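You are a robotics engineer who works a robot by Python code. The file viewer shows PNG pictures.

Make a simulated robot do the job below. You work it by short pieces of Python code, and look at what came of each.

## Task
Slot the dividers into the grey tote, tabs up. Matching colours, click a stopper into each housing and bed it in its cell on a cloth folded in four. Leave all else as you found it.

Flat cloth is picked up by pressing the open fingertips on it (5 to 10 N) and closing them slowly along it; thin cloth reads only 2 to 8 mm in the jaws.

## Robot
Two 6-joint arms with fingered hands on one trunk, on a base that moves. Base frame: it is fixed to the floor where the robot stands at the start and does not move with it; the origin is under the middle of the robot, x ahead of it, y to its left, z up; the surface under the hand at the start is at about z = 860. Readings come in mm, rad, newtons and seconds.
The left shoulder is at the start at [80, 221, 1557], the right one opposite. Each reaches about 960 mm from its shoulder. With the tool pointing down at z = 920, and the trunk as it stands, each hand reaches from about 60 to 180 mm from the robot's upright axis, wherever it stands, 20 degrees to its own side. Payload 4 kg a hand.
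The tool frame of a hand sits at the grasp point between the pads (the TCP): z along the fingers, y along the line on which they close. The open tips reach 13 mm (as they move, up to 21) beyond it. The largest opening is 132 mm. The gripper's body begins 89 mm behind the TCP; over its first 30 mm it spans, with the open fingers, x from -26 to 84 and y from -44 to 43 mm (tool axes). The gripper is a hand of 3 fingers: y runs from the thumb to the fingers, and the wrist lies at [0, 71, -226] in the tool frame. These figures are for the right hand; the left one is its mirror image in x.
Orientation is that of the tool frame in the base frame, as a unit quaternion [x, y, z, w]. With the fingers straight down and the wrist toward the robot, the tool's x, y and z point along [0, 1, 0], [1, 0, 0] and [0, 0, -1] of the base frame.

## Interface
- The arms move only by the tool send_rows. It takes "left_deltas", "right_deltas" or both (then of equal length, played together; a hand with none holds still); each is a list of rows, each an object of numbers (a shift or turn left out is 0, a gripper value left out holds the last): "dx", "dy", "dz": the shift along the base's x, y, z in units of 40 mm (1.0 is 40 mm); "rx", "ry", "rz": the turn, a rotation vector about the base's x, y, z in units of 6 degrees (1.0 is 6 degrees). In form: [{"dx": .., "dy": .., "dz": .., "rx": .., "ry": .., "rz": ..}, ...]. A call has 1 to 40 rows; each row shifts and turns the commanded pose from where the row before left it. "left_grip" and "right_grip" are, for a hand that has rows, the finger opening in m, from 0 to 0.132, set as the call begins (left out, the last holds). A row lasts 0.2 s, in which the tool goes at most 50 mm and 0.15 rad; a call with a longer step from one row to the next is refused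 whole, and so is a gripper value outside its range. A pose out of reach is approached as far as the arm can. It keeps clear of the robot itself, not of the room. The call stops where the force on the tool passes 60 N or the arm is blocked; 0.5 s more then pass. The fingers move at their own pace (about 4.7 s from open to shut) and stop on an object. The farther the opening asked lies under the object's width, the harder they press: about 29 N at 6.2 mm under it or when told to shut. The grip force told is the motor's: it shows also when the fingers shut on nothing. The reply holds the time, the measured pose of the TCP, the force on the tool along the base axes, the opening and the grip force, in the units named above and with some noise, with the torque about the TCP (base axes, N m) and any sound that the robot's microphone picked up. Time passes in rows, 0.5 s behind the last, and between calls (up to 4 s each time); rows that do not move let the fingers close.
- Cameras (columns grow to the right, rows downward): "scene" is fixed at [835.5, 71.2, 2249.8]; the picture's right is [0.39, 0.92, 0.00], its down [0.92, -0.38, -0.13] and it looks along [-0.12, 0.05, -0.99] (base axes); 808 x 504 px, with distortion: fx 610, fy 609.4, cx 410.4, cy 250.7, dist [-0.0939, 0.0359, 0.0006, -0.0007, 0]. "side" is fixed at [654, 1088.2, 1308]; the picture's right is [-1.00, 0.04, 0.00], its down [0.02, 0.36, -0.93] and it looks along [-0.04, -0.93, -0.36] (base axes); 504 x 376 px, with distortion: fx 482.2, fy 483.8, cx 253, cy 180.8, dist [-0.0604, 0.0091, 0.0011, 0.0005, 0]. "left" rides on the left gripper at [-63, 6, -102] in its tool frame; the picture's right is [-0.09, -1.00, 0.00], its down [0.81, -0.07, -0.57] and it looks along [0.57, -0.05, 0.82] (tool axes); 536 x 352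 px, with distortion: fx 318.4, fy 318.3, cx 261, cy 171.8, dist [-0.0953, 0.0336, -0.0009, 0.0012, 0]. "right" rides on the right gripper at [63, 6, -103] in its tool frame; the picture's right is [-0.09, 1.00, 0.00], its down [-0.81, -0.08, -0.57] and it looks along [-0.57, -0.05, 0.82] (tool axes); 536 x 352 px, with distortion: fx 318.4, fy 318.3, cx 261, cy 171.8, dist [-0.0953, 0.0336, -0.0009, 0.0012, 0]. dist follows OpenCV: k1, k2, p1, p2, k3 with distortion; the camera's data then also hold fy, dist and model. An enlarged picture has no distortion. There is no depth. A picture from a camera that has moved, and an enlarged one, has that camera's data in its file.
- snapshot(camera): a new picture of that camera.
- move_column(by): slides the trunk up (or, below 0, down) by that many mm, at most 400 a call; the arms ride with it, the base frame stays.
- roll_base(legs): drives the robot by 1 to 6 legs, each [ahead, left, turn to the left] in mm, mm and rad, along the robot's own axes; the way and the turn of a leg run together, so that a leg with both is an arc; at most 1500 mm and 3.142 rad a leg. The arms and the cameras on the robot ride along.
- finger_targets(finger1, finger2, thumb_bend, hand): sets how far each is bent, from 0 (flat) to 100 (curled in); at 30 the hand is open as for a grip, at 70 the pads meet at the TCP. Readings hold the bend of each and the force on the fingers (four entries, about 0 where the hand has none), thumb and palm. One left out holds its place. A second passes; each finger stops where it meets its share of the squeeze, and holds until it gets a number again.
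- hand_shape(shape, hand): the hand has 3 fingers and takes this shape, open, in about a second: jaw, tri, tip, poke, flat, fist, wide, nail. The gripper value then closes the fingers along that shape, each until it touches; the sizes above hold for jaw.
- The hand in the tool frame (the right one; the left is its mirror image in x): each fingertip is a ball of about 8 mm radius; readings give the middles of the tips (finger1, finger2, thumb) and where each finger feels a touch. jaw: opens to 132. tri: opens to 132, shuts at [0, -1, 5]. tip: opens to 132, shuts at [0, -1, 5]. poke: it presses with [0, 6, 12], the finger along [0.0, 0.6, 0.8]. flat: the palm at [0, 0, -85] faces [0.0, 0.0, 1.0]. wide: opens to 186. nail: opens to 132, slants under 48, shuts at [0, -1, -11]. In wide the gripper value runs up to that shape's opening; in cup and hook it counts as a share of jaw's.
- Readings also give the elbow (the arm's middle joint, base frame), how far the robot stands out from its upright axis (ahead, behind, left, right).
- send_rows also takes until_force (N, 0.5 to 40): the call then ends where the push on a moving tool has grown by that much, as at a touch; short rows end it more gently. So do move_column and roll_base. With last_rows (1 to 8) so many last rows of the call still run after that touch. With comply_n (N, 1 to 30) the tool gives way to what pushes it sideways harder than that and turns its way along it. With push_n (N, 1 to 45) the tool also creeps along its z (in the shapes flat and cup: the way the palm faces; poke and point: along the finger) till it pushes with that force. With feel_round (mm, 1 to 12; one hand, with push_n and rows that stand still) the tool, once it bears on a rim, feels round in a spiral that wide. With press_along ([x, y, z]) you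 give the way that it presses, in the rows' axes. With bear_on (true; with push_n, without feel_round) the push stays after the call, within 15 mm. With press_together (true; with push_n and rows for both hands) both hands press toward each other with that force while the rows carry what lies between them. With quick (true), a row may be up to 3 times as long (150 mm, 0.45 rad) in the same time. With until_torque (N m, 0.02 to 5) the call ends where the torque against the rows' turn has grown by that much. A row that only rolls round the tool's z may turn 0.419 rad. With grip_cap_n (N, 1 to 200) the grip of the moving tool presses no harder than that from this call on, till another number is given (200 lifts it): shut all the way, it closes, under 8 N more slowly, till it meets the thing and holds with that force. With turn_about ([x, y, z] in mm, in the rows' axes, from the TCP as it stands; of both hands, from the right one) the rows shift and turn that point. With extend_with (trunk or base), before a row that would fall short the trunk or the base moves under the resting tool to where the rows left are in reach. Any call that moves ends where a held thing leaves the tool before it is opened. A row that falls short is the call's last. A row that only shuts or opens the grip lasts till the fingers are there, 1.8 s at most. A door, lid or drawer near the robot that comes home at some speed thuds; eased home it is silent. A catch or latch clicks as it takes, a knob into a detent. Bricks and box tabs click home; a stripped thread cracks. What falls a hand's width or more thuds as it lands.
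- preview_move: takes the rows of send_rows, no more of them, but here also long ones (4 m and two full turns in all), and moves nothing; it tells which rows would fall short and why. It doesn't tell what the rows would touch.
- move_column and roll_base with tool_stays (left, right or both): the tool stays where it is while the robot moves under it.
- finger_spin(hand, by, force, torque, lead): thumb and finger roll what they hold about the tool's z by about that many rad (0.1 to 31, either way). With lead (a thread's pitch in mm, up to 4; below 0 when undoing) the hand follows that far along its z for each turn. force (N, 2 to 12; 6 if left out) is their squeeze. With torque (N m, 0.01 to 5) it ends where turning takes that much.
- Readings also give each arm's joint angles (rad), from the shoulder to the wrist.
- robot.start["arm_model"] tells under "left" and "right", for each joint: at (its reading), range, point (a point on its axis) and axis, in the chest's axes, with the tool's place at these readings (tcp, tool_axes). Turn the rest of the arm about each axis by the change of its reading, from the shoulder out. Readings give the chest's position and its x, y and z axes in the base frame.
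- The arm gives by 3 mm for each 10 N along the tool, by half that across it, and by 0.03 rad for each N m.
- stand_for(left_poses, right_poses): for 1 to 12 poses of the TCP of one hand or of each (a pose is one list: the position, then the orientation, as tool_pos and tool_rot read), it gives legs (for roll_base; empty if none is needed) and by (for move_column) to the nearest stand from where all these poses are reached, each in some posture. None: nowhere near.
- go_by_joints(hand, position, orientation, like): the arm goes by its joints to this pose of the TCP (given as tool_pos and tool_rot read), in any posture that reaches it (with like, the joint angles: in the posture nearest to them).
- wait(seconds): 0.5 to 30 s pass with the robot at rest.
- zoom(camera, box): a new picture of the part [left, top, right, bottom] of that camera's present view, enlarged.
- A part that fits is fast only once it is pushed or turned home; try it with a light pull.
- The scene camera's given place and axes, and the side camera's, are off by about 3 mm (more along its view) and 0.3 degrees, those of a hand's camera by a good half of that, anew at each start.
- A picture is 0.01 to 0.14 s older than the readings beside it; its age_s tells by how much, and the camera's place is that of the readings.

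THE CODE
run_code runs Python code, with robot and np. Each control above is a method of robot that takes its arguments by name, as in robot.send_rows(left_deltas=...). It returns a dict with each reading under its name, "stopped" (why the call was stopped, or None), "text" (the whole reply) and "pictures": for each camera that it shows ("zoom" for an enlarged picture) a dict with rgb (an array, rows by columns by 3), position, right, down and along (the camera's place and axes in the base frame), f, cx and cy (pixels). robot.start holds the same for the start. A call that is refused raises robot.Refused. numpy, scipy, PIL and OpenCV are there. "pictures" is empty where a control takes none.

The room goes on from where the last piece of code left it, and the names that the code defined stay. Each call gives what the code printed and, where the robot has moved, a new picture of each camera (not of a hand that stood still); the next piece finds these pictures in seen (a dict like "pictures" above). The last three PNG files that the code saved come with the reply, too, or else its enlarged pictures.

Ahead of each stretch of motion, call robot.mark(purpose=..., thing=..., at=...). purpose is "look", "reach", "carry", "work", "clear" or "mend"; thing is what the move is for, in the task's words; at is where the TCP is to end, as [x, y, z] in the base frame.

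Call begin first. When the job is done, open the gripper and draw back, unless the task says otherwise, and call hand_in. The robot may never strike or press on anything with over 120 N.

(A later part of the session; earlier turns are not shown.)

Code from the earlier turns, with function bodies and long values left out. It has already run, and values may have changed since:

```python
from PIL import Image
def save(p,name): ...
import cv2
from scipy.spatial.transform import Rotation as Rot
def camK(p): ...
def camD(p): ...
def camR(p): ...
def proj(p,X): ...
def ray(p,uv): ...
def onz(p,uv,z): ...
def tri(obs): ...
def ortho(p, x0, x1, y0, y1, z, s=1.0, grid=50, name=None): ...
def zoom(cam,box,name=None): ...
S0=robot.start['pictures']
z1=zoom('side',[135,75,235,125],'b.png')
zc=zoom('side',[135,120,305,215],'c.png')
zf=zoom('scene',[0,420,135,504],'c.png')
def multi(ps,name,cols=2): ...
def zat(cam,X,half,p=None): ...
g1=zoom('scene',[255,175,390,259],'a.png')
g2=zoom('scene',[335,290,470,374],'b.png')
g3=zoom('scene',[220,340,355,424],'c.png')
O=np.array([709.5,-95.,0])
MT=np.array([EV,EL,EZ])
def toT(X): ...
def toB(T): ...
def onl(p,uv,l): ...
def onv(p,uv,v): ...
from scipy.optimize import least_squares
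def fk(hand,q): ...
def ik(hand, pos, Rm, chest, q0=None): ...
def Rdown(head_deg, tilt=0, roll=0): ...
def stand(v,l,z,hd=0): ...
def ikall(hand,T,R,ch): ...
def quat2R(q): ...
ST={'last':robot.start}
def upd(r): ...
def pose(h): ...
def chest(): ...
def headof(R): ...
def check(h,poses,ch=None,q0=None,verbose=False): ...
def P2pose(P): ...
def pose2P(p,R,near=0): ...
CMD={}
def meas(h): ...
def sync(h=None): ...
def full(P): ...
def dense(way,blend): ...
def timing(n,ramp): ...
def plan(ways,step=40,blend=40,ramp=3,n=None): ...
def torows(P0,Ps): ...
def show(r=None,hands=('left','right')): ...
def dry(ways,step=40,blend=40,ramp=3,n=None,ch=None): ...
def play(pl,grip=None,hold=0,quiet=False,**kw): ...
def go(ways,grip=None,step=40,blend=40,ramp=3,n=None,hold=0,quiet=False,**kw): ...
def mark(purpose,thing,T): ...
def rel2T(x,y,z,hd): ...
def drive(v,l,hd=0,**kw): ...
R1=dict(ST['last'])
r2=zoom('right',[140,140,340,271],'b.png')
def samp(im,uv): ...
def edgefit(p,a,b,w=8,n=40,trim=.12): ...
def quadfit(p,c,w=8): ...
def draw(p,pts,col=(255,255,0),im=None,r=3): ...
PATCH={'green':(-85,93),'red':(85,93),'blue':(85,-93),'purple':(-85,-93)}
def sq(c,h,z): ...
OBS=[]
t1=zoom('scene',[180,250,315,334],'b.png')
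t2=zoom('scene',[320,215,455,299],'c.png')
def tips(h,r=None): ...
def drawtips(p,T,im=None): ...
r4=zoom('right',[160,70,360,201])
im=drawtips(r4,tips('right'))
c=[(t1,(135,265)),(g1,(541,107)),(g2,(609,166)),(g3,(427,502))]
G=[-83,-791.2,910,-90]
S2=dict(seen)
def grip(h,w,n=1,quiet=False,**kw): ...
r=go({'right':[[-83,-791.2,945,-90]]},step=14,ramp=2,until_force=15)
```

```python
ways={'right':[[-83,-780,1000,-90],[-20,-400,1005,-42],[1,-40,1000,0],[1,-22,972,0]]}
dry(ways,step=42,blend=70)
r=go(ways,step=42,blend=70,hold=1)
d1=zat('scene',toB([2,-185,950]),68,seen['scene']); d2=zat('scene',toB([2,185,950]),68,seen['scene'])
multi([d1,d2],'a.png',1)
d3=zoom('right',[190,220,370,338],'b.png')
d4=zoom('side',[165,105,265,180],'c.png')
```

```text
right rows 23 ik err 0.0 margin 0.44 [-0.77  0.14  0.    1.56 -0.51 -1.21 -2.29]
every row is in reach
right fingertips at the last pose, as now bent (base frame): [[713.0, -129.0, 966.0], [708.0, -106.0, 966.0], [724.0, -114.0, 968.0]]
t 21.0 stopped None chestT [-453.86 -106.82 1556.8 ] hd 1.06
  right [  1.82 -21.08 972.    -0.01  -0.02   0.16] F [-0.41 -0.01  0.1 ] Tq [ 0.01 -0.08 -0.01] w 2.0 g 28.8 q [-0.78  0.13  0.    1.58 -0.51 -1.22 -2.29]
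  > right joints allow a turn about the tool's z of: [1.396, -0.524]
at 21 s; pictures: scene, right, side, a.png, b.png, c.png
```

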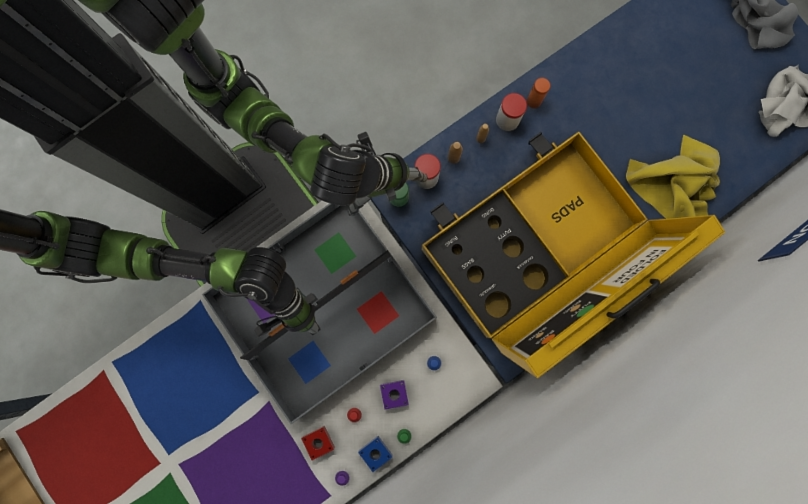

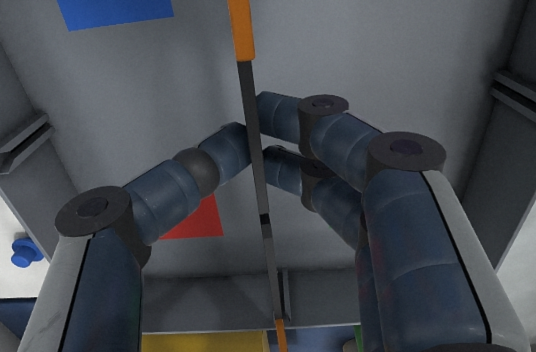

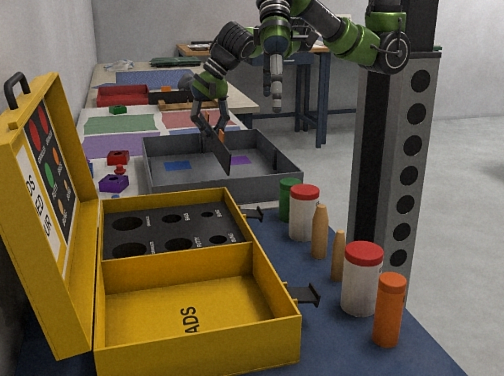

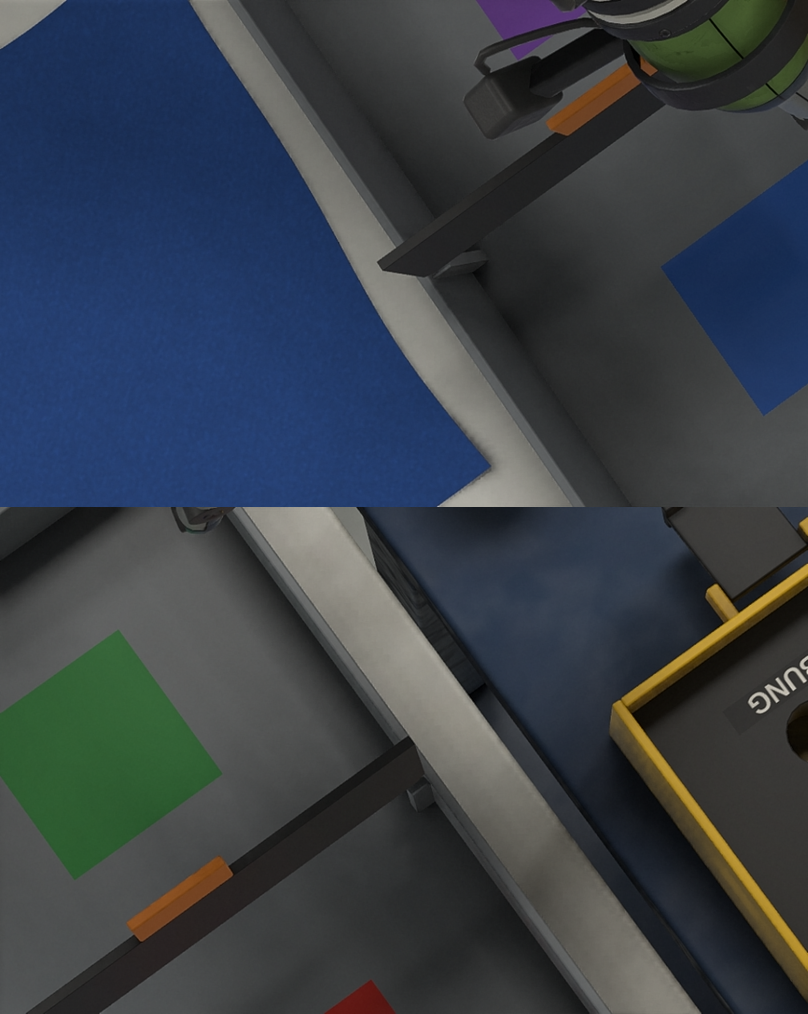

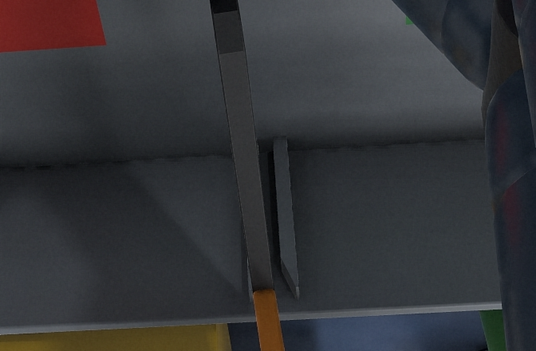

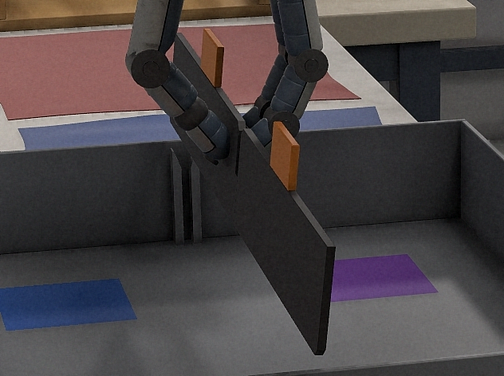

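```python
S3=dict(seen)
def crop(p,c,h=50,s=6,gain=1.0):
    im=np.asarray(p['rgb']).astype(np.float32)*gain; im=np.clip(im,0,255).astype(np.uint8)
    x0,y0=int(c[0]-h),int(c[1]-h)
    M=np.array([[s,0,-x0*s],[0,s,-y0*s]],float)
    o=cv2.warpAffine(im,M,(2*h*s,2*h*s),flags=cv2.INTER_CUBIC)
    st=10 if h<=60 else 20
    for x in range((x0//st+1)*st,x0+2*h,st):
        cv2.line(o,((x-x0)*s,0),((x-x0)*s,8),(255,255,0),1); cv2.putText(o,str(x),((x-x0)*s-12,20),cv2.FONT_HERSHEY_SIMPLEX,.35,(255,255,0),1)
        for y in range((y0//st+1)*st,y0+2*h,st): cv2.circle(o,((x-x0)*s,(y-y0)*s),1,(255,255,0),-1)
    for y in range((y0//st+1)*st,y0+2*h,st):
        cv2.putText(o,str(y),(0,(y-y0)*s+4),cv2.FONT_HERSHEY_SIMPLEX,.35,(255,255,0),1)
    return o
multi([crop(d1,(420,260),gain=2),crop(d2,(410,265),gain=2),crop(g3,(200,100),gain=2),crop(t2,(410,260),gain=2)],'a.png')
d5=zoom('side',[190,125,274,188])
multi([crop(d5,(200,150),h=100,s=4,gain=2)],'b.png',1)
for uv in [(331,247),(320,353)]: print(onl(d4,[uv],188))
for uv in [(175,33)]: print(onl(d4,[uv],-186))
print(onl(d4,[(188,243),(183,150)],-183))
```

```text
[[ -5.28 188.   979.26]]
[[  0.55 188.   930.56]]
[[  -1.31 -186.    989.87]]
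[[  -3.43 -183.    864.48]
 [  -2.7  -183.    921.33]]
at 21 s; pictures: a.png, b.png
```

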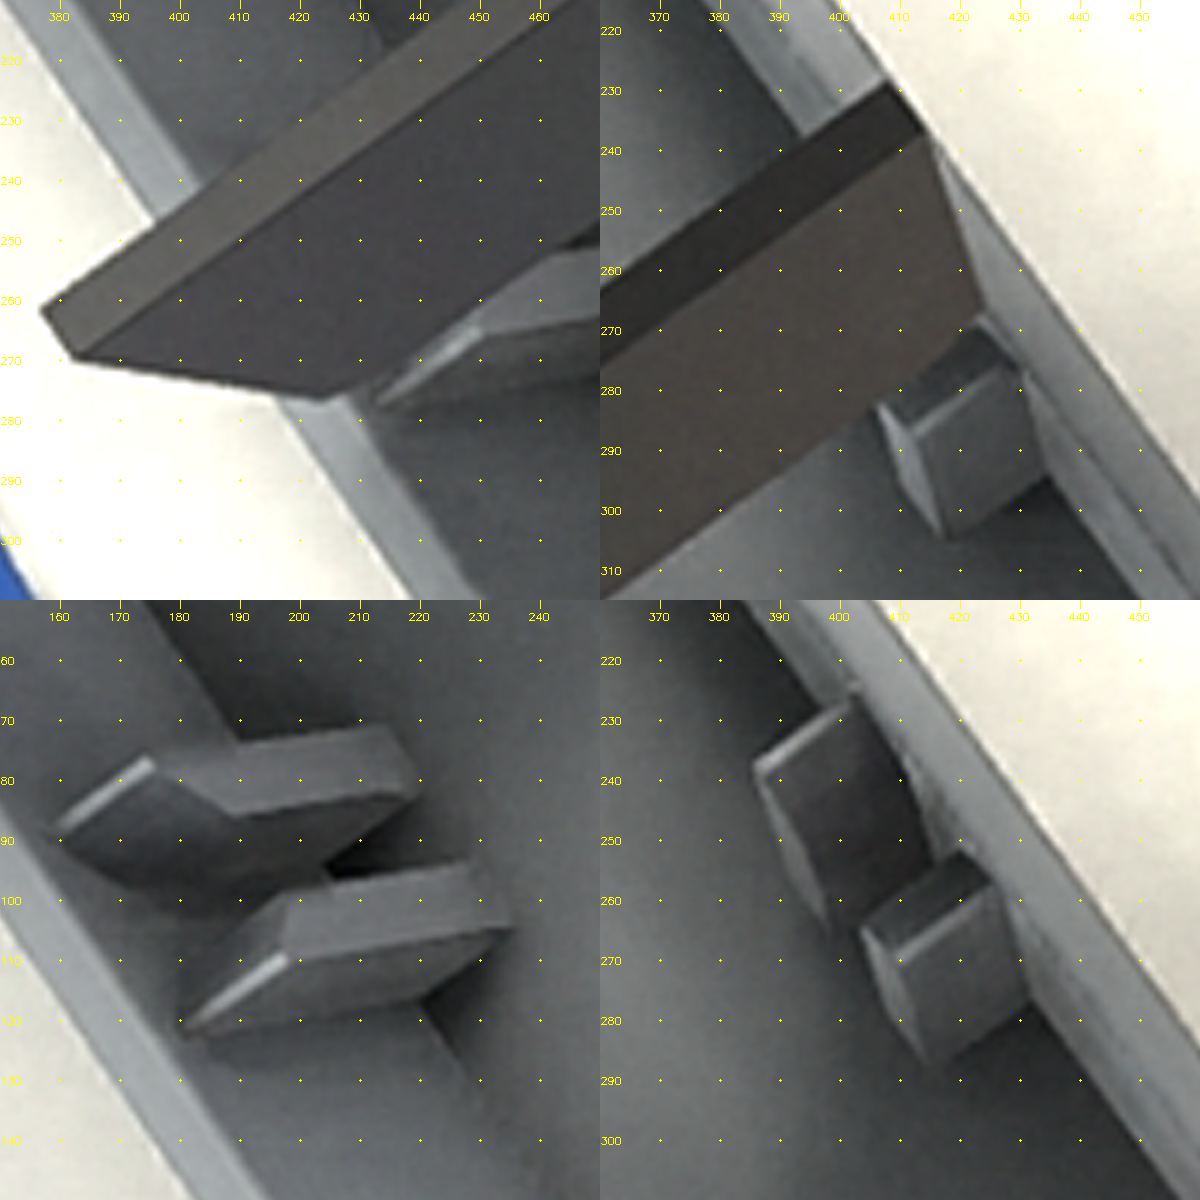

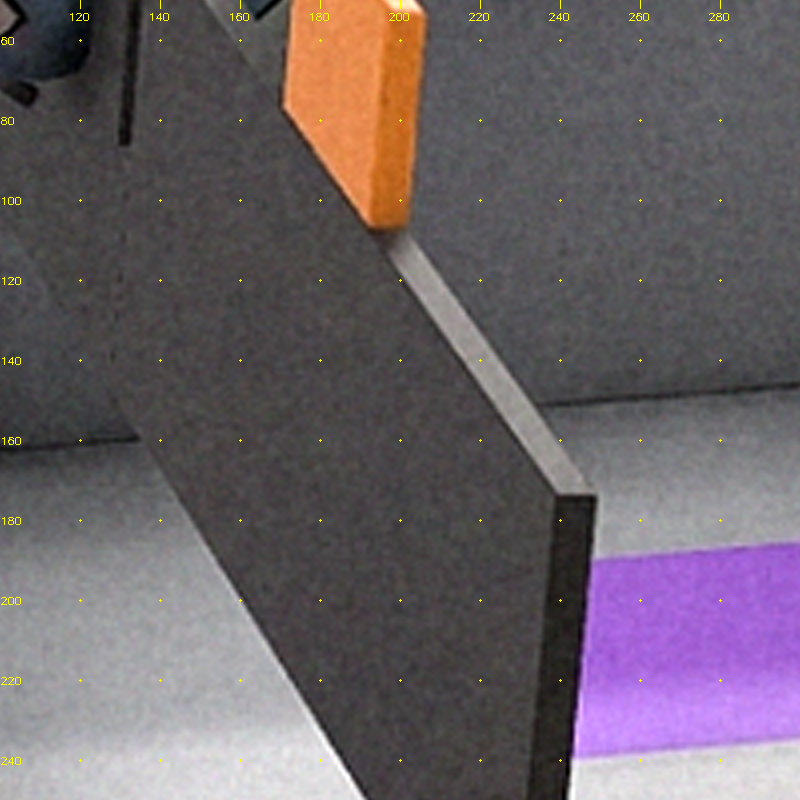

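```python
CAL={k:np.zeros(6) for k in ('scene','side','left','right')}
def fix(p,name,cal=None):
    c=(cal or CAL)[name]; Rm=camR(p); U,_,Vt=np.linalg.svd(Rm); Rm=U@Vt
    R2=Rot.from_rotvec(c[:3]).as_matrix()@Rm
    q=dict(p); q['right'],q['down'],q['along']=R2; q['position']=np.array(p['position'])+c[3:]@Rm
    return q
ims=[]
for k in ('blue','purple'):
    Q=toB(sq(PATCH[k],35,864)); uv0=proj(d4 if False else zc,Q+toB([-3,0,0])-O)
    uv=quadfit(zc,uv0,6); ims.append(draw(zc,uv))
    print('side',k,toT(onz(zc,uv,864))[:,:2].ravel())
    for i in range(4): OBS.append(('side',zc,(k,i),uv[i]))
def cornerfit(p,a,c,b,w=6):
    (p1,u),(p2,v)=edgefit(p,a,c,w),edgefit(p,c,b,w); s=np.linalg.solve(np.c_[u,-v],p2-p1); return p1+u*s[0]
p=S0['right']
e1=cornerfit(p,(229,3),(258,92),(361,60),4); e2=cornerfit(p,(258,92),(361,60),(351,3),4)
OBS+= [('right',p,('purple',0),e1),('right',p,('purple',3),e2)]
p=S3['right']
e1=cornerfit(p,(59,3),(69,31),(174,16),4); e2=cornerfit(p,(170,238),(222,236),(215,200),4)
print(toT(onz(p,[e1,e2],864)))
OBS+= [('right',p,('blue',2),e1),('right',p,('red',1),e2)]
ims.append(draw(p,[e1,e2]))
multi(ims,'a.png')
FREE=[]  # (camera, picture, id, uv)
FREE+=[('scene',g3,'cFR',(427,502)),('side',zc,'cFR',(19,98)),('scene',g2,'cFL',(609,166)),('side',zc,'cFL',(50,243)),('scene',t1,'cNR',(135,265)),('side',zc,'cNR',(361,74)),
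 ('right',r2,'lf',(343.5,272)),('side',z1,'lf',(43,168)),('right',r2,'sf',(169,244)),('side',z1,'sf',(66,151)),
 ('scene',zf,'slotb',(92,447)),('side',z1,'slotb',(281,189))]
TIPOBS=[('right',r4,tips('right',R1)[0],(416,106)),('right',r4,tips('right',R1)[1],(415,249))]
def BA():
    ids=sorted({o[2] for o in FREE}); names=list(CAL)
    x0=np.r_[np.concatenate([CAL[n] for n in names]),[1,1,0,864,84,95]]
    for i in ids: x0=np.r_[x0,tri([(o[1],o[3]) for o in FREE if o[2]==i])[0]]
    sg={'green':(-1,1),'red':(1,1),'blue':(1,-1),'purple':(-1,-1)}
    def f(x):
        cal={n:x[6*i:6*i+6] for i,n in enumerate(names)}; v0,l0,th,z,dv,dl=x[24:30]; res=[]
        for n in names:
            s=(np.radians(.25),2.5) if n in('scene','side') else (np.radians(.15),1.5)
            res+=list(cal[n][:3]/s[0])+list(cal[n][3:]/s[1])
        Rz=Rot.from_euler('z',th).as_matrix()
        def add(n,p,X,uv,smm):
            q=fix(p,n,cal); d=np.linalg.norm(X-q['position']); res.extend((proj(q,X)[0]-uv)*d/p['f']/smm)
        for n,p,(k,i),uv in OBS:
            X=toB(Rz@sq((sg[k][0]*dv,sg[k][1]*dl),35,0)[i]+[v0,l0,z]); add(n,p,X,uv,{'scene':.25,'side':.7}.get(n,.7))
        for n,p,i,uv in FREE:
            j=30+3*ids.index(i); add(n,p,x[j:j+3],np.array(uv),{'scene':.5,'side':1.0}.get(n,.8))
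        for n,p,X,uv in TIPOBS: add(n,p,X,np.array(uv),1.0)
        return np.array(res)
    s=least_squares(f,x0,x_scale=np.r_[np.tile([.003]*3+[2]*3,4),[1,1,.003,1,1,1],np.ones(3*len(ids))])
    for i,n in enumerate(names): CAL[n]=s.x[6*i:6*i+6]; print(n,np.degrees(CAL[n][:3]),CAL[n][3:])
    print('tote',s.x[24:30],np.degrees(s.x[26]),'rms',np.sqrt(np.mean(s.fun**2)),'max',np.abs(s.fun).max())
    for k,i in enumerate(ids): print(i,toT(s.x[30+3*k:33+3*k]))
    return s
s=BA()
```

```text
side blue [  45.48 -132.75   45.79  -62.3   116.06  -63.18  115.75 -133.78]
side purple [-122.93 -131.29 -122.83  -60.96  -52.63  -61.27  -52.89 -131.8 ]
[[120.94 -58.45 864.  ]
 [ 50.53 131.89 864.  ]]
scene [-0.19 -0.03 -0.2 ] [ 0.59 -0.58 -0.14]
side [0.   0.13 0.14] [ 0.58  1.38 -0.96]
left [-0.03 -0.06 -0.  ] [ 1.42 -0.34 -1.32]
right [ 0.01 -0.06 -0.08] [1.28 1.65 0.98]
tote [  0.2    3.52  -0.   864.46  83.92  95.  ] -0.02598555355926855 rms 0.33681222727626653 max 1.2945370919373151
cFL [171.77 196.57 925.11]
cFR [ 171.84 -189.    925.1 ]
cNR [-171.26 -189.59  924.63]
lf [ 130.17 -790.84  923.26]
sf [ 107.84 -860.33  923.07]
slotb [ -58.35 -790.96  896.17]
at 21 s; pictures: a.png
```

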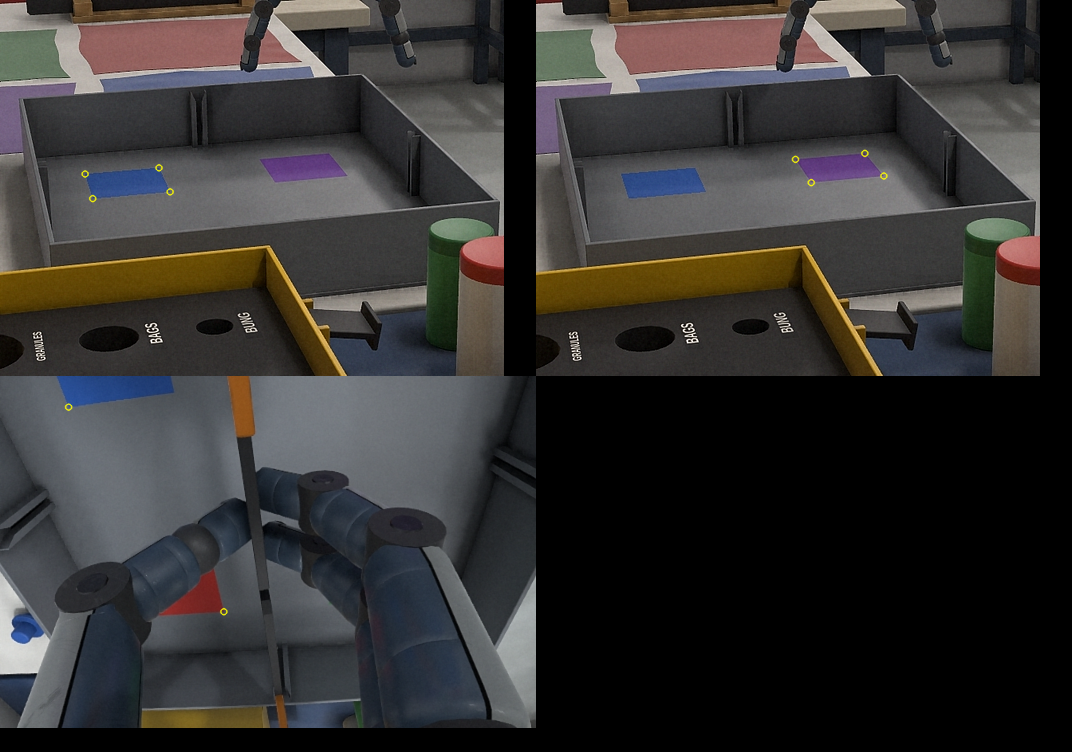

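```python
def fitpose(obs,x0):
    def f(x):
        R=Rot.from_rotvec(x[3:6]).as_matrix(); res=[]
        for n,p,Xl,uv in obs:
            q=fix(p,n); X=toB(R@np.array(Xl,float)+x[:3]); res.extend((proj(q,X)[0]-uv)*np.linalg.norm(X-q['position'])/p['f'])
        return np.array(res)
    s=least_squares(f,x0,x_scale=[1,1,1,.01,.01,.01]); print('fit',s.x[:3],np.degrees(s.x[3:]),'res',s.fun); return s.x
H=188.5
obs=[('scene',d1,(-2,-H,25),(376.5,261.5)),('scene',d1,(2,-H,25),(382,270)),('scene',d1,(2,-H,-22),(424.5,277)),
('scene',d2,(-2,H,25),(408,228)),('scene',d2,(2,H,25),(414.5,237)),('scene',d2,(2,H,-22),(424,267)),
('side',d5,(2,H,25),(238.5,173.5)),('side',d5,(-2,H,25),(249,173.5)),('side',d4,(0,H-3,-25),(319.5,354)),('side',d4,(2,-H,25),(172,35))]
x=fitpose(obs,np.array([0,3,960,0,0,0.]))
def objinhand(h,x):
    p,R=pose(h); Ro=MT.T@Rot.from_rotvec(x[3:6]).as_matrix(); po=toB(x[:3])
    return R.T@(po-p),R.T@Ro
def handfor(rel,T,yaw=0,near=0):
    Ro=MT.T@Rot.from_euler('z',yaw,degrees=True).as_matrix(); R=Ro@rel[1].T
    return pose2P(toB(T)-R@rel[0],R,near)
rel=objinhand('right',x); print(rel[0])
print(meas('right'),CMD['right'])
print(handfor(rel,[0.2,3.5,955]),handfor(rel,[0.2,3.5,889.5]))
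print('guides',toT(onz(fix(g3,'scene'),[(160,87.5),(181.5,120.5),(175,77),(197.5,109.5)],919)),toT(onz(fix(t2,'scene'),[(386,238),(402,227),(410,270),(426,259)],919)))
```

```text
fit [  2.22   5.22 959.27] [-1.22 -5.85  0.5 ] res [ 0.46  0.08  0.68  0.35 -0.    0.08 -0.29  0.36 -0.24  0.29 -0.07 -0.26  0.01  0.31  0.08  0.36 -0.15 -0.78  1.09 -0.29]
[-26.34  -0.4   12.65]
[  1.82 -21.08 972.    -0.01  -0.02   0.16] [  1. -22. 972.   0.   0.   0.]
[  0.84 -23.07 967.15  -0.46  -5.87  -1.04] [  0.84 -23.07 901.65  -0.46  -5.87  -1.04]
guides [[  -7.68 -185.63  919.  ]
 [   6.88 -185.95  919.  ]
 [  -7.58 -179.04  919.  ]
 [   7.04 -178.97  919.  ]] [[ -7.42 185.7  919.  ]
 [ -7.26 192.85 919.  ]
 [  7.41 185.9  919.  ]
 [  7.57 193.04 919.  ]]
at 21 s; pictures: none, as the robot has not moved
```

```python
Pt=handfor(rel,[0.1,3.5,952])-np.array([.5,.6,0,0,0,0.1])
r=go({'right':[Pt]},step=12,ramp=2,hold=1)
d1=zat('scene',toB([2,-185,950]),68,seen['scene']); d2=zat('scene',toB([2,185,950]),68,seen['scene'])
d4=zoom('side',[170,112,260,179]); save(d4,'b.png')
def predict(h,rel,pts):
    p,R=pose(h); return p+(rel[0]+np.array(pts,float)@rel[1].T)@R.T
pts=[(-2,-H,25),(2,-H,25),(2,-H,-22),(-2,H,25),(2,H,25),(2,H,-22)]
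W=predict('right',rel,pts)
a=dict(d1);a['rgb']=draw(d1,proj(fix(d1,'scene'),W),r=1); b=dict(d2);b['rgb']=draw(d2,proj(fix(d2,'scene'),W),r=1)
multi([crop(a,(420,260),gain=2),crop(b,(410,265),gain=2)],'a.png')
print(toT(W))
```

```text
t 22.2 stopped None chestT [-453.77 -106.84 1556.8 ] hd 1.06
  right [  1.25 -23.92 963.5   -0.43  -5.77  -0.98] F [ 0.39 -0.09  0.2 ] Tq [ 0.01  0.07 -0.02] w 2.0 g 28.9 q [-0.73  0.16  0.    1.53 -0.41 -1.25 -2.34]
  > right joints allow a turn about the tool's z of: [1.396, -0.524]
[[  -1.32 -185.84  976.52]
 [   2.68 -185.84  976.53]
 [   2.76 -185.89  929.53]
 [  -1.53  191.16  976.11]
 [   2.47  191.16  976.12]
 [   2.56  191.11  929.12]]
at 22 s; pictures: scene, right, side, b.png, a.png
```

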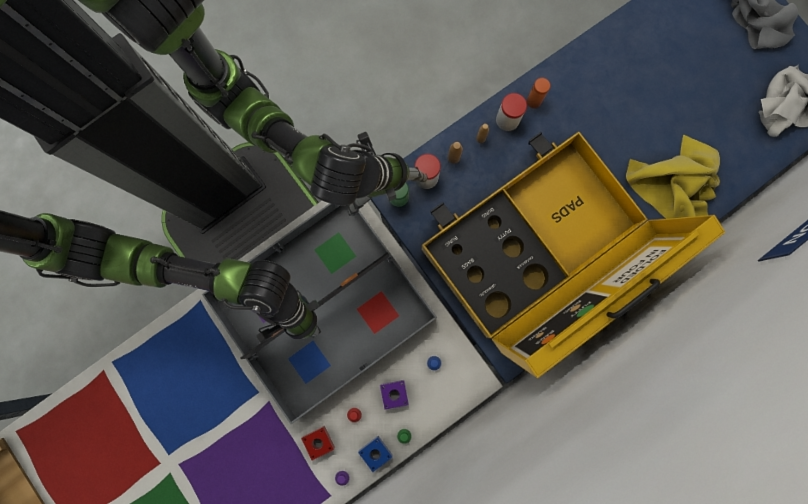

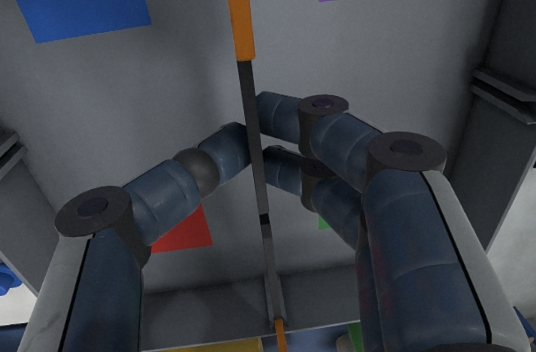

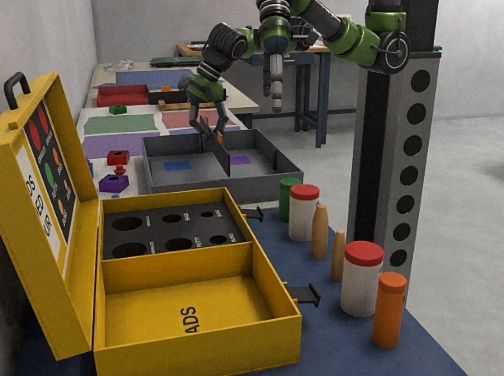

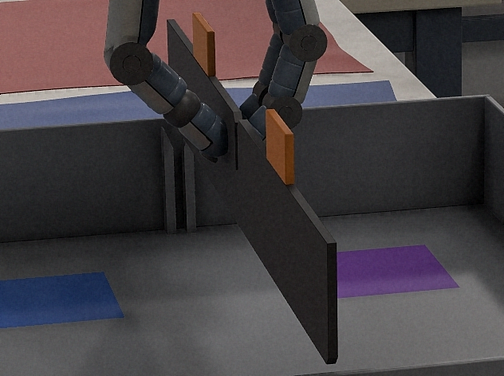

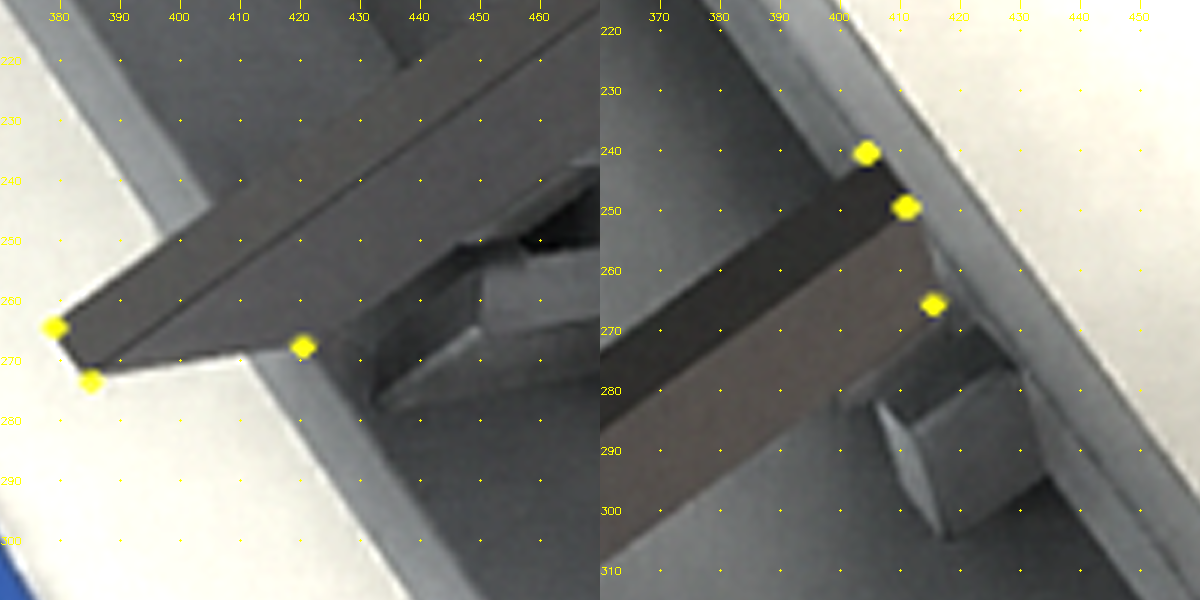

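```python
P=CMD['right'].copy(); P1=P+[-.5,.6,-2,0,0,0]; P2=P1.copy(); P2[2]=897
r=go({'right':[P1,P2]},step=5,ramp=1,blend=0,until_force=8)
print(toT(predict('right',rel,[(0,-H,-25),(0,H,-25)])))
d4=zoom('side',[150,125,290,215]); save(d4,'b.png')
```

```text
t 26.0 stopped stopped in row 15 (right hand): the force on the tool changed by as much as was asked; the commanded pose now lies on the row's line, as far along as the tool got chestT [-454.06 -106.77 1556.7 ] hd 1.07
  right [  1.38 -22.93 901.9   -0.43  -5.93  -0.99] F [-1.24 -0.02  0.9 ] Tq [-0.05 -0.03 -0.02] w 2.0 g 28.7 q [-0.73  0.18  0.    1.33 -0.44 -1.08 -2.26]
  > right joints allow a turn about the tool's z of: [5.411, -0.524]
  > stopped in row 15 (right hand): the force on the tool changed by as much as was asked; the commanded pose now lies on the row's line, as far along as the tool got
[[   0.8  -184.89  864.87]
 [   0.59  192.11  864.59]]
at 26 s; pictures: scene, right, side, b.png
```

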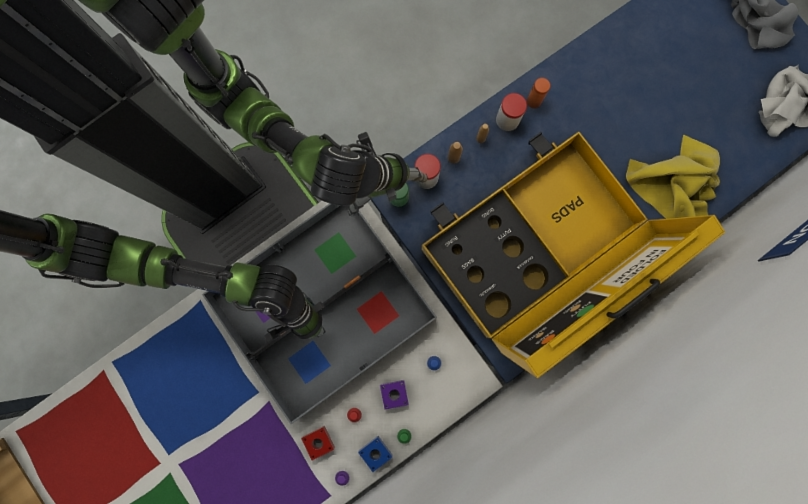

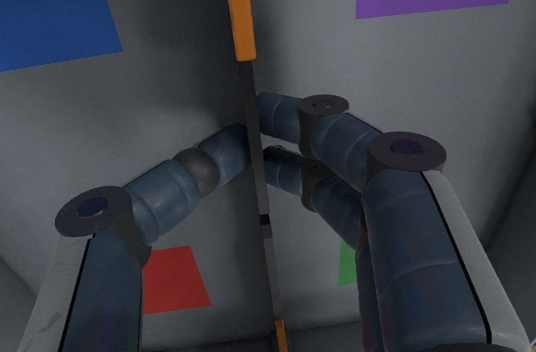

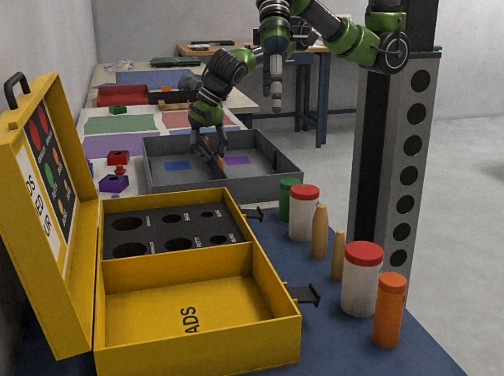

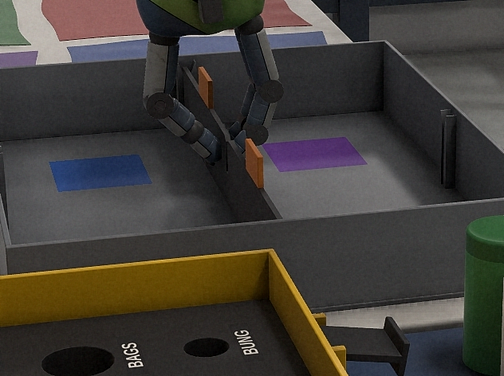

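```python
def mkrel(roll):
    Rr=rel[1]@Rot.from_euler('x',roll,degrees=True).as_matrix()
    return (np.array([0,-1.3,4.2])-Rr@np.array([0,-36,6.]),Rr)
for roll in (-15,-18,-22):
    rel2=mkrel(roll)
    G=handfor(rel2,[-58.4,-860.5,898.3],-90,-90); print(roll,G)
    for T,yaw in [([-58.4,-860.5,898.3],-90),([0,0,975],-70),([0,0,975],-90),([0.2,3.5,952],-90),([0.2,3.5,889],-90)]:
        P=handfor(rel2,T,yaw,-90); print('   ',T,yaw,*ik('right',*P2pose(P),chest(),[0,.6,0,.8,-.6,-1.3,-2]))
```

```text
-15 [ -95.58 -859.64  908.45  -88.92   -5.79  -16.12]
    [-58.4, -860.5, 898.3] -90 [ 1.17  0.47  0.    0.89 -0.04 -0.71 -2.61] 4.1411649061240695e-13
    [0, 0, 975] -70 [-0.89  0.13  0.    1.61 -0.66 -1.81 -1.05] 2.5267412589451296e-13
    [0, 0, 975] -90 [-0.92  0.22  0.    1.48 -0.6  -2.01 -0.71] 0.6959822636601996
    [0.2, 3.5, 952] -90 [-0.93  0.23  0.    1.4  -0.58 -1.95 -0.66] 2.68105120817473e-13
    [0.2, 3.5, 889] -90 [-0.93  0.26  0.    1.17 -0.55 -1.79 -0.55] 2.027463124191959e-13
-18 [ -95.8  -859.64  908.38  -88.61   -5.72  -19.13]
    [-58.4, -860.5, 898.3] -90 [ 1.19  0.46  0.    0.9   0.04 -0.69 -2.66] 9.638777444633922e-13
    [0, 0, 975] -70 [-0.91  0.1   0.    1.63 -0.68 -1.78 -1.01] 5.004477467949793e-13
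    [0, 0, 975] -90 [-0.94  0.21  0.    1.49 -0.63 -1.99 -0.67] 1.0813157640777531e-13
    [0.2, 3.5, 952] -90 [-0.95  0.21  0.    1.41 -0.61 -1.94 -0.63] 3.871953929094667e-12
    [0.2, 3.5, 889] -90 [-0.95  0.24  0.    1.19 -0.58 -1.77 -0.51] 4.928492477273099e-12
-22 [ -96.08 -859.64  908.27  -88.22   -5.61  -23.15]
    [-58.4, -860.5, 898.3] -90 [ 1.22  0.44  0.    0.9   0.15 -0.66 -2.73] 3.7234357506310423e-13
    [0, 0, 975] -70 [-0.93  0.06  0.    1.65 -0.71 -1.74 -0.95] 5.801120123891417e-13
    [0, 0, 975] -90 [-0.97  0.18  0.    1.51 -0.67 -1.97 -0.62] 2.9837255140287103e-13
    [0.2, 3.5, 952] -90 [-0.98  0.19  0.    1.43 -0.65 -1.91 -0.57] 2.900943291783038e-13
    [0.2, 3.5, 889] -90 [-0.98  0.22  0.    1.2  -0.62 -1.75 -0.45] 1.6869414570861292e-13
at 26 s; pictures: none, as the robot has not moved
```

```python
rel2=mkrel(-16); G=handfor(rel2,[-58.4,-860.5,898.3],-90,-90)
mark('clear','long divider',CMD['right']+[0,0,70,0,0,0])
r=grip('right',26,quiet=True)
mark('reach','short divider',G)
P=CMD['right']
ways={'right':[P+[0,0,95,0,0,0],[-30,-400,1005,-42,-6,-8],G+[0,0,95,0,0,0],G]}
w,m,q=check('right',[P2pose(p) for p in plan(ways,42,50)['right']]); print(w,m)
if w<1: r=go(ways,step=42,blend=50,ramp=4,hold=1)
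p=fix(robot.snapshot(camera='right')['pictures']['right'],'right')
Q=toB([[v,-860.5+s,923.3] for v in (-125,-100,-75,-58.4,-30,0) for s in (-2,2)])
Image.fromarray(cv2.resize(draw(p,proj(p,Q),r=1),None,fx=2,fy=2)).save('a.png')
```

```text
2.077718238196246e-11 0.24254368114305525
t 34.3 stopped None chestT [-454.16 -109.83 1556.8 ] hd 1.06
  right [ -96.36 -859.49  908.4   -88.8    -5.65  -17.07] F [ 0.7  -0.06  0.6 ] Tq [ 0.07  0.12 -0.02] w 26.5 g 0.1 q [ 1.19  0.45  0.    0.92 -0.01 -0.71 -2.63]
  > right joints allow a turn about the tool's z of: [1.047, -0.175]
at 34 s; pictures: scene, right, side, a.png
```

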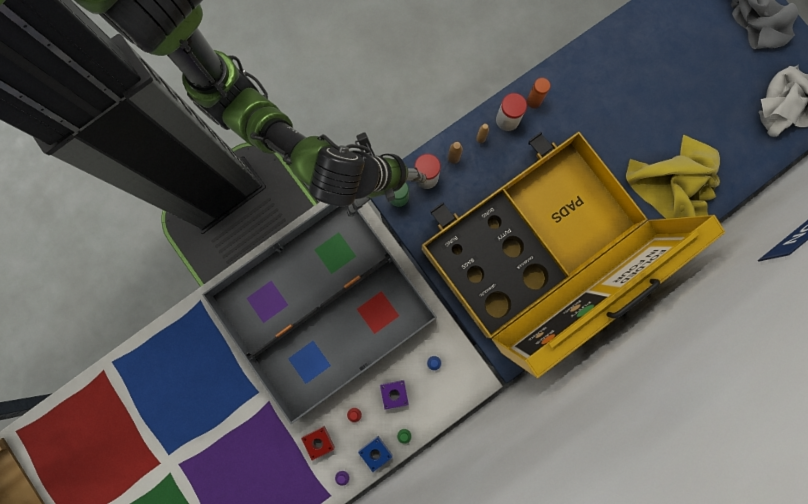

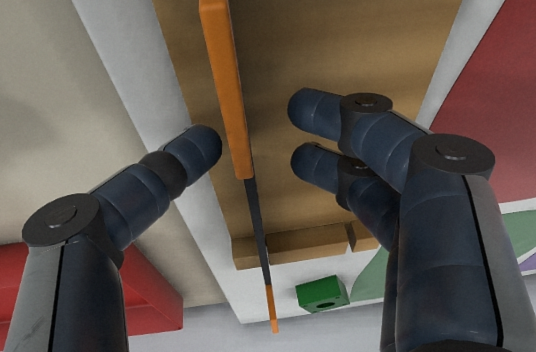

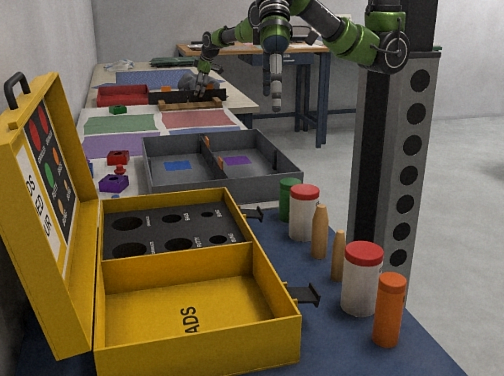

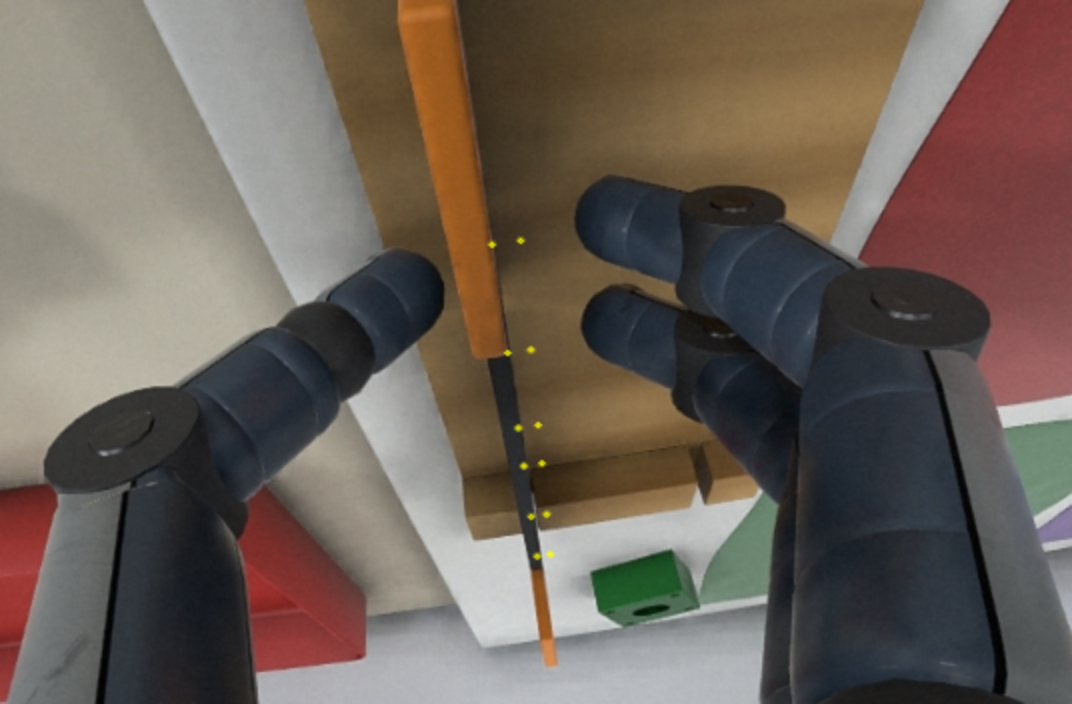

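```python
r=go({'right':[CMD['right']+[0,-2.4,0,0,0,0]]},n=1,grip={'right':0},hold=6)
print(r['right_fingertips'],r['right_finger forces'])
if r['right_grip_force']<20: r=grip('right',0)
Ph=handfor(rel2,[0.2,3.5,958],-90,-90)
mark('carry','short divider',handfor(rel2,[0.2,3.5,889.5],-90,-90))
r=go({'right':[CMD['right']+[0,0,30,0,0,0]]},step=14,ramp=2,until_force=15)
if not r['stopped']:
    ways={'right':[CMD['right']+[0,15,60,0,0,0],handfor(rel2,[-10,-420,990],-80,-90),handfor(rel2,[0,-40,982],-76,-90),handfor(rel2,[0.2,3.5,972],-87,-90),Ph]}
    w,m,q=check('right',[P2pose(p) for p in plan(ways,42,40)['right']]); print(w,m)
    if w<1: r=go(ways,step=42,blend=40,ramp=4,hold=1)
    d1=zat('scene',toB([-166,3.5,950]),68,seen['scene']); d2=zat('scene',toB([166,3.5,950]),68,seen['scene'])
    multi([d1,d2],'a.png',1)
    d4=zoom('side',[140,105,300,225],'b.png')
```

```text
t 36.1 stopped None chestT [-454.06 -110.26 1556.8 ] hd 1.06
  right [ -96.45 -862.04  908.    -88.8    -5.65  -17.07] F [-0.2   0.46  1.  ] Tq [-0.05 -0.04 -0.01] w 2.3 g 28.9 q [ 1.19  0.46  0.    0.91 -0.   -0.71 -2.64]
  > right joints allow a turn about the tool's z of: [1.047, -0.175]
[[11.3, 5.5, 2.6], [-12.2, 6.4, 5.1], [0.2, -7.5, 2.9]] [12.4, 13.8, 0.0, 0.0, 26.5, 0.0]
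t 37.9 stopped None chestT [-454.11 -110.05 1556.8 ] hd 1.06
  right [ -96.24 -861.58  938.2   -88.82   -5.55  -16.95] F [-0.45  1.13 -0.3 ] Tq [-0.12 -0.06 -0.06] w 2.0 g 29.0 q [ 1.19  0.43  0.    1.04 -0.01 -0.82 -2.63]
  > right joints allow a turn about the tool's z of: [1.396, -0.175]
1.722897557312536e-11 0.04431308488965158
t 44.6 stopped None chestT [-454.01 -106.58 1556.8 ] hd 1.06
  right [-37.85   5.93 968.7  -88.66  -5.6  -17.32] F [-0.52  0.43 -0.1 ] Tq [-0.04 -0.06 -0.02] w 2.3 g 28.6 q [-0.94  0.22  0.    1.44 -0.6  -1.97 -0.66]
  > right joints allow a turn about the tool's z of: [0.0, -2.269]
at 45 s; pictures: scene, right, side, a.png, b.png
```

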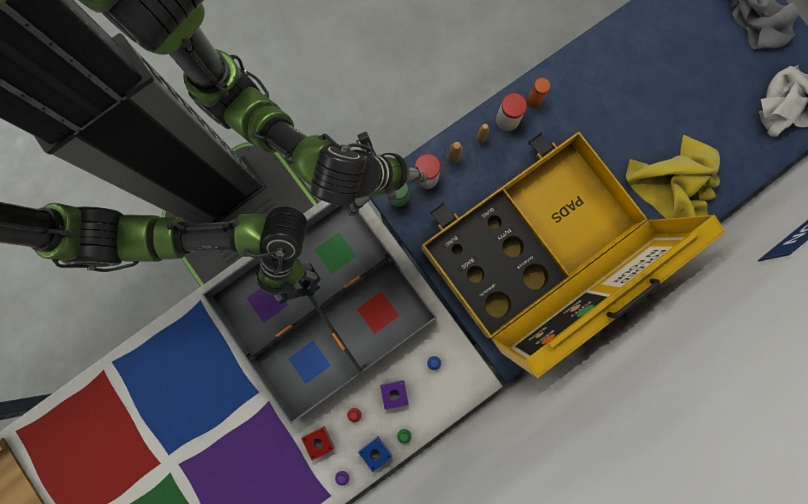

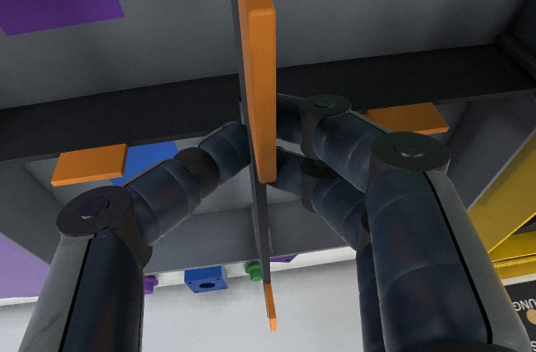

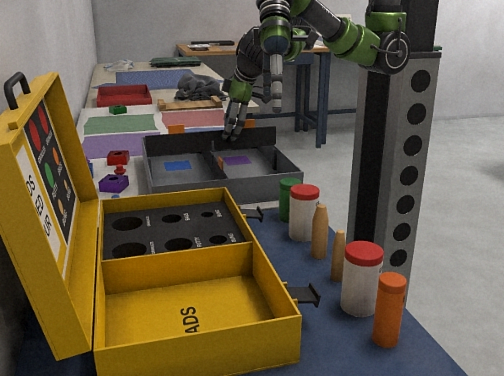

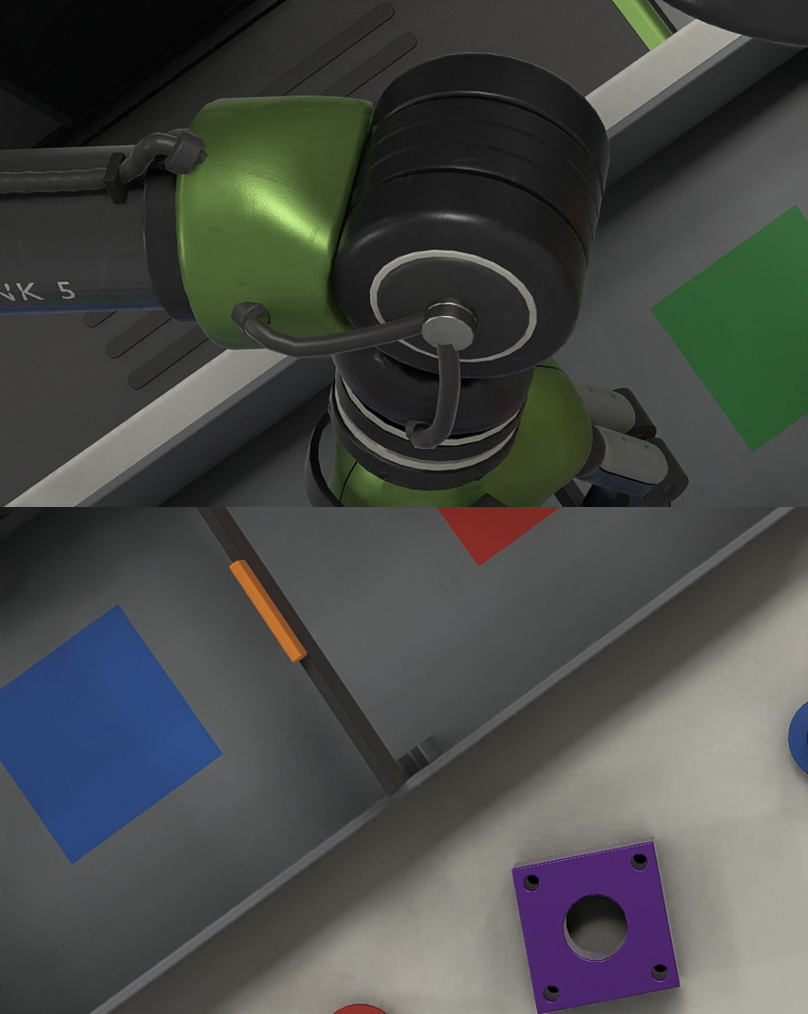

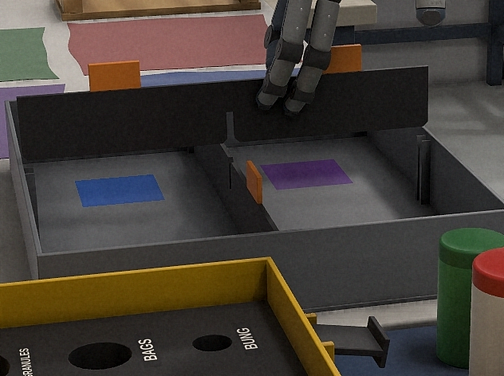

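```python
S4=dict(seen)
d5=zoom('side',[138,115,222,178]); d6=zoom('side',[205,105,289,168])
h1=zoom('right',[190,150,340,249]); h2=zoom('right',[210,255,330,334])
multi([crop(d2,(390,265),gain=2.2),crop(d2,(265,100),h=60,s=5,gain=1.5),crop(d5,(60,180),h=100,s=3,gain=2.2),crop(d6,(420,200),h=100,s=3,gain=2.2)],'a.png')
multi([d5,d6],'b.png',1)
multi([h1,h2],'c.png',1)
```

```text
at 45 s; pictures: a.png, b.png, c.png
```

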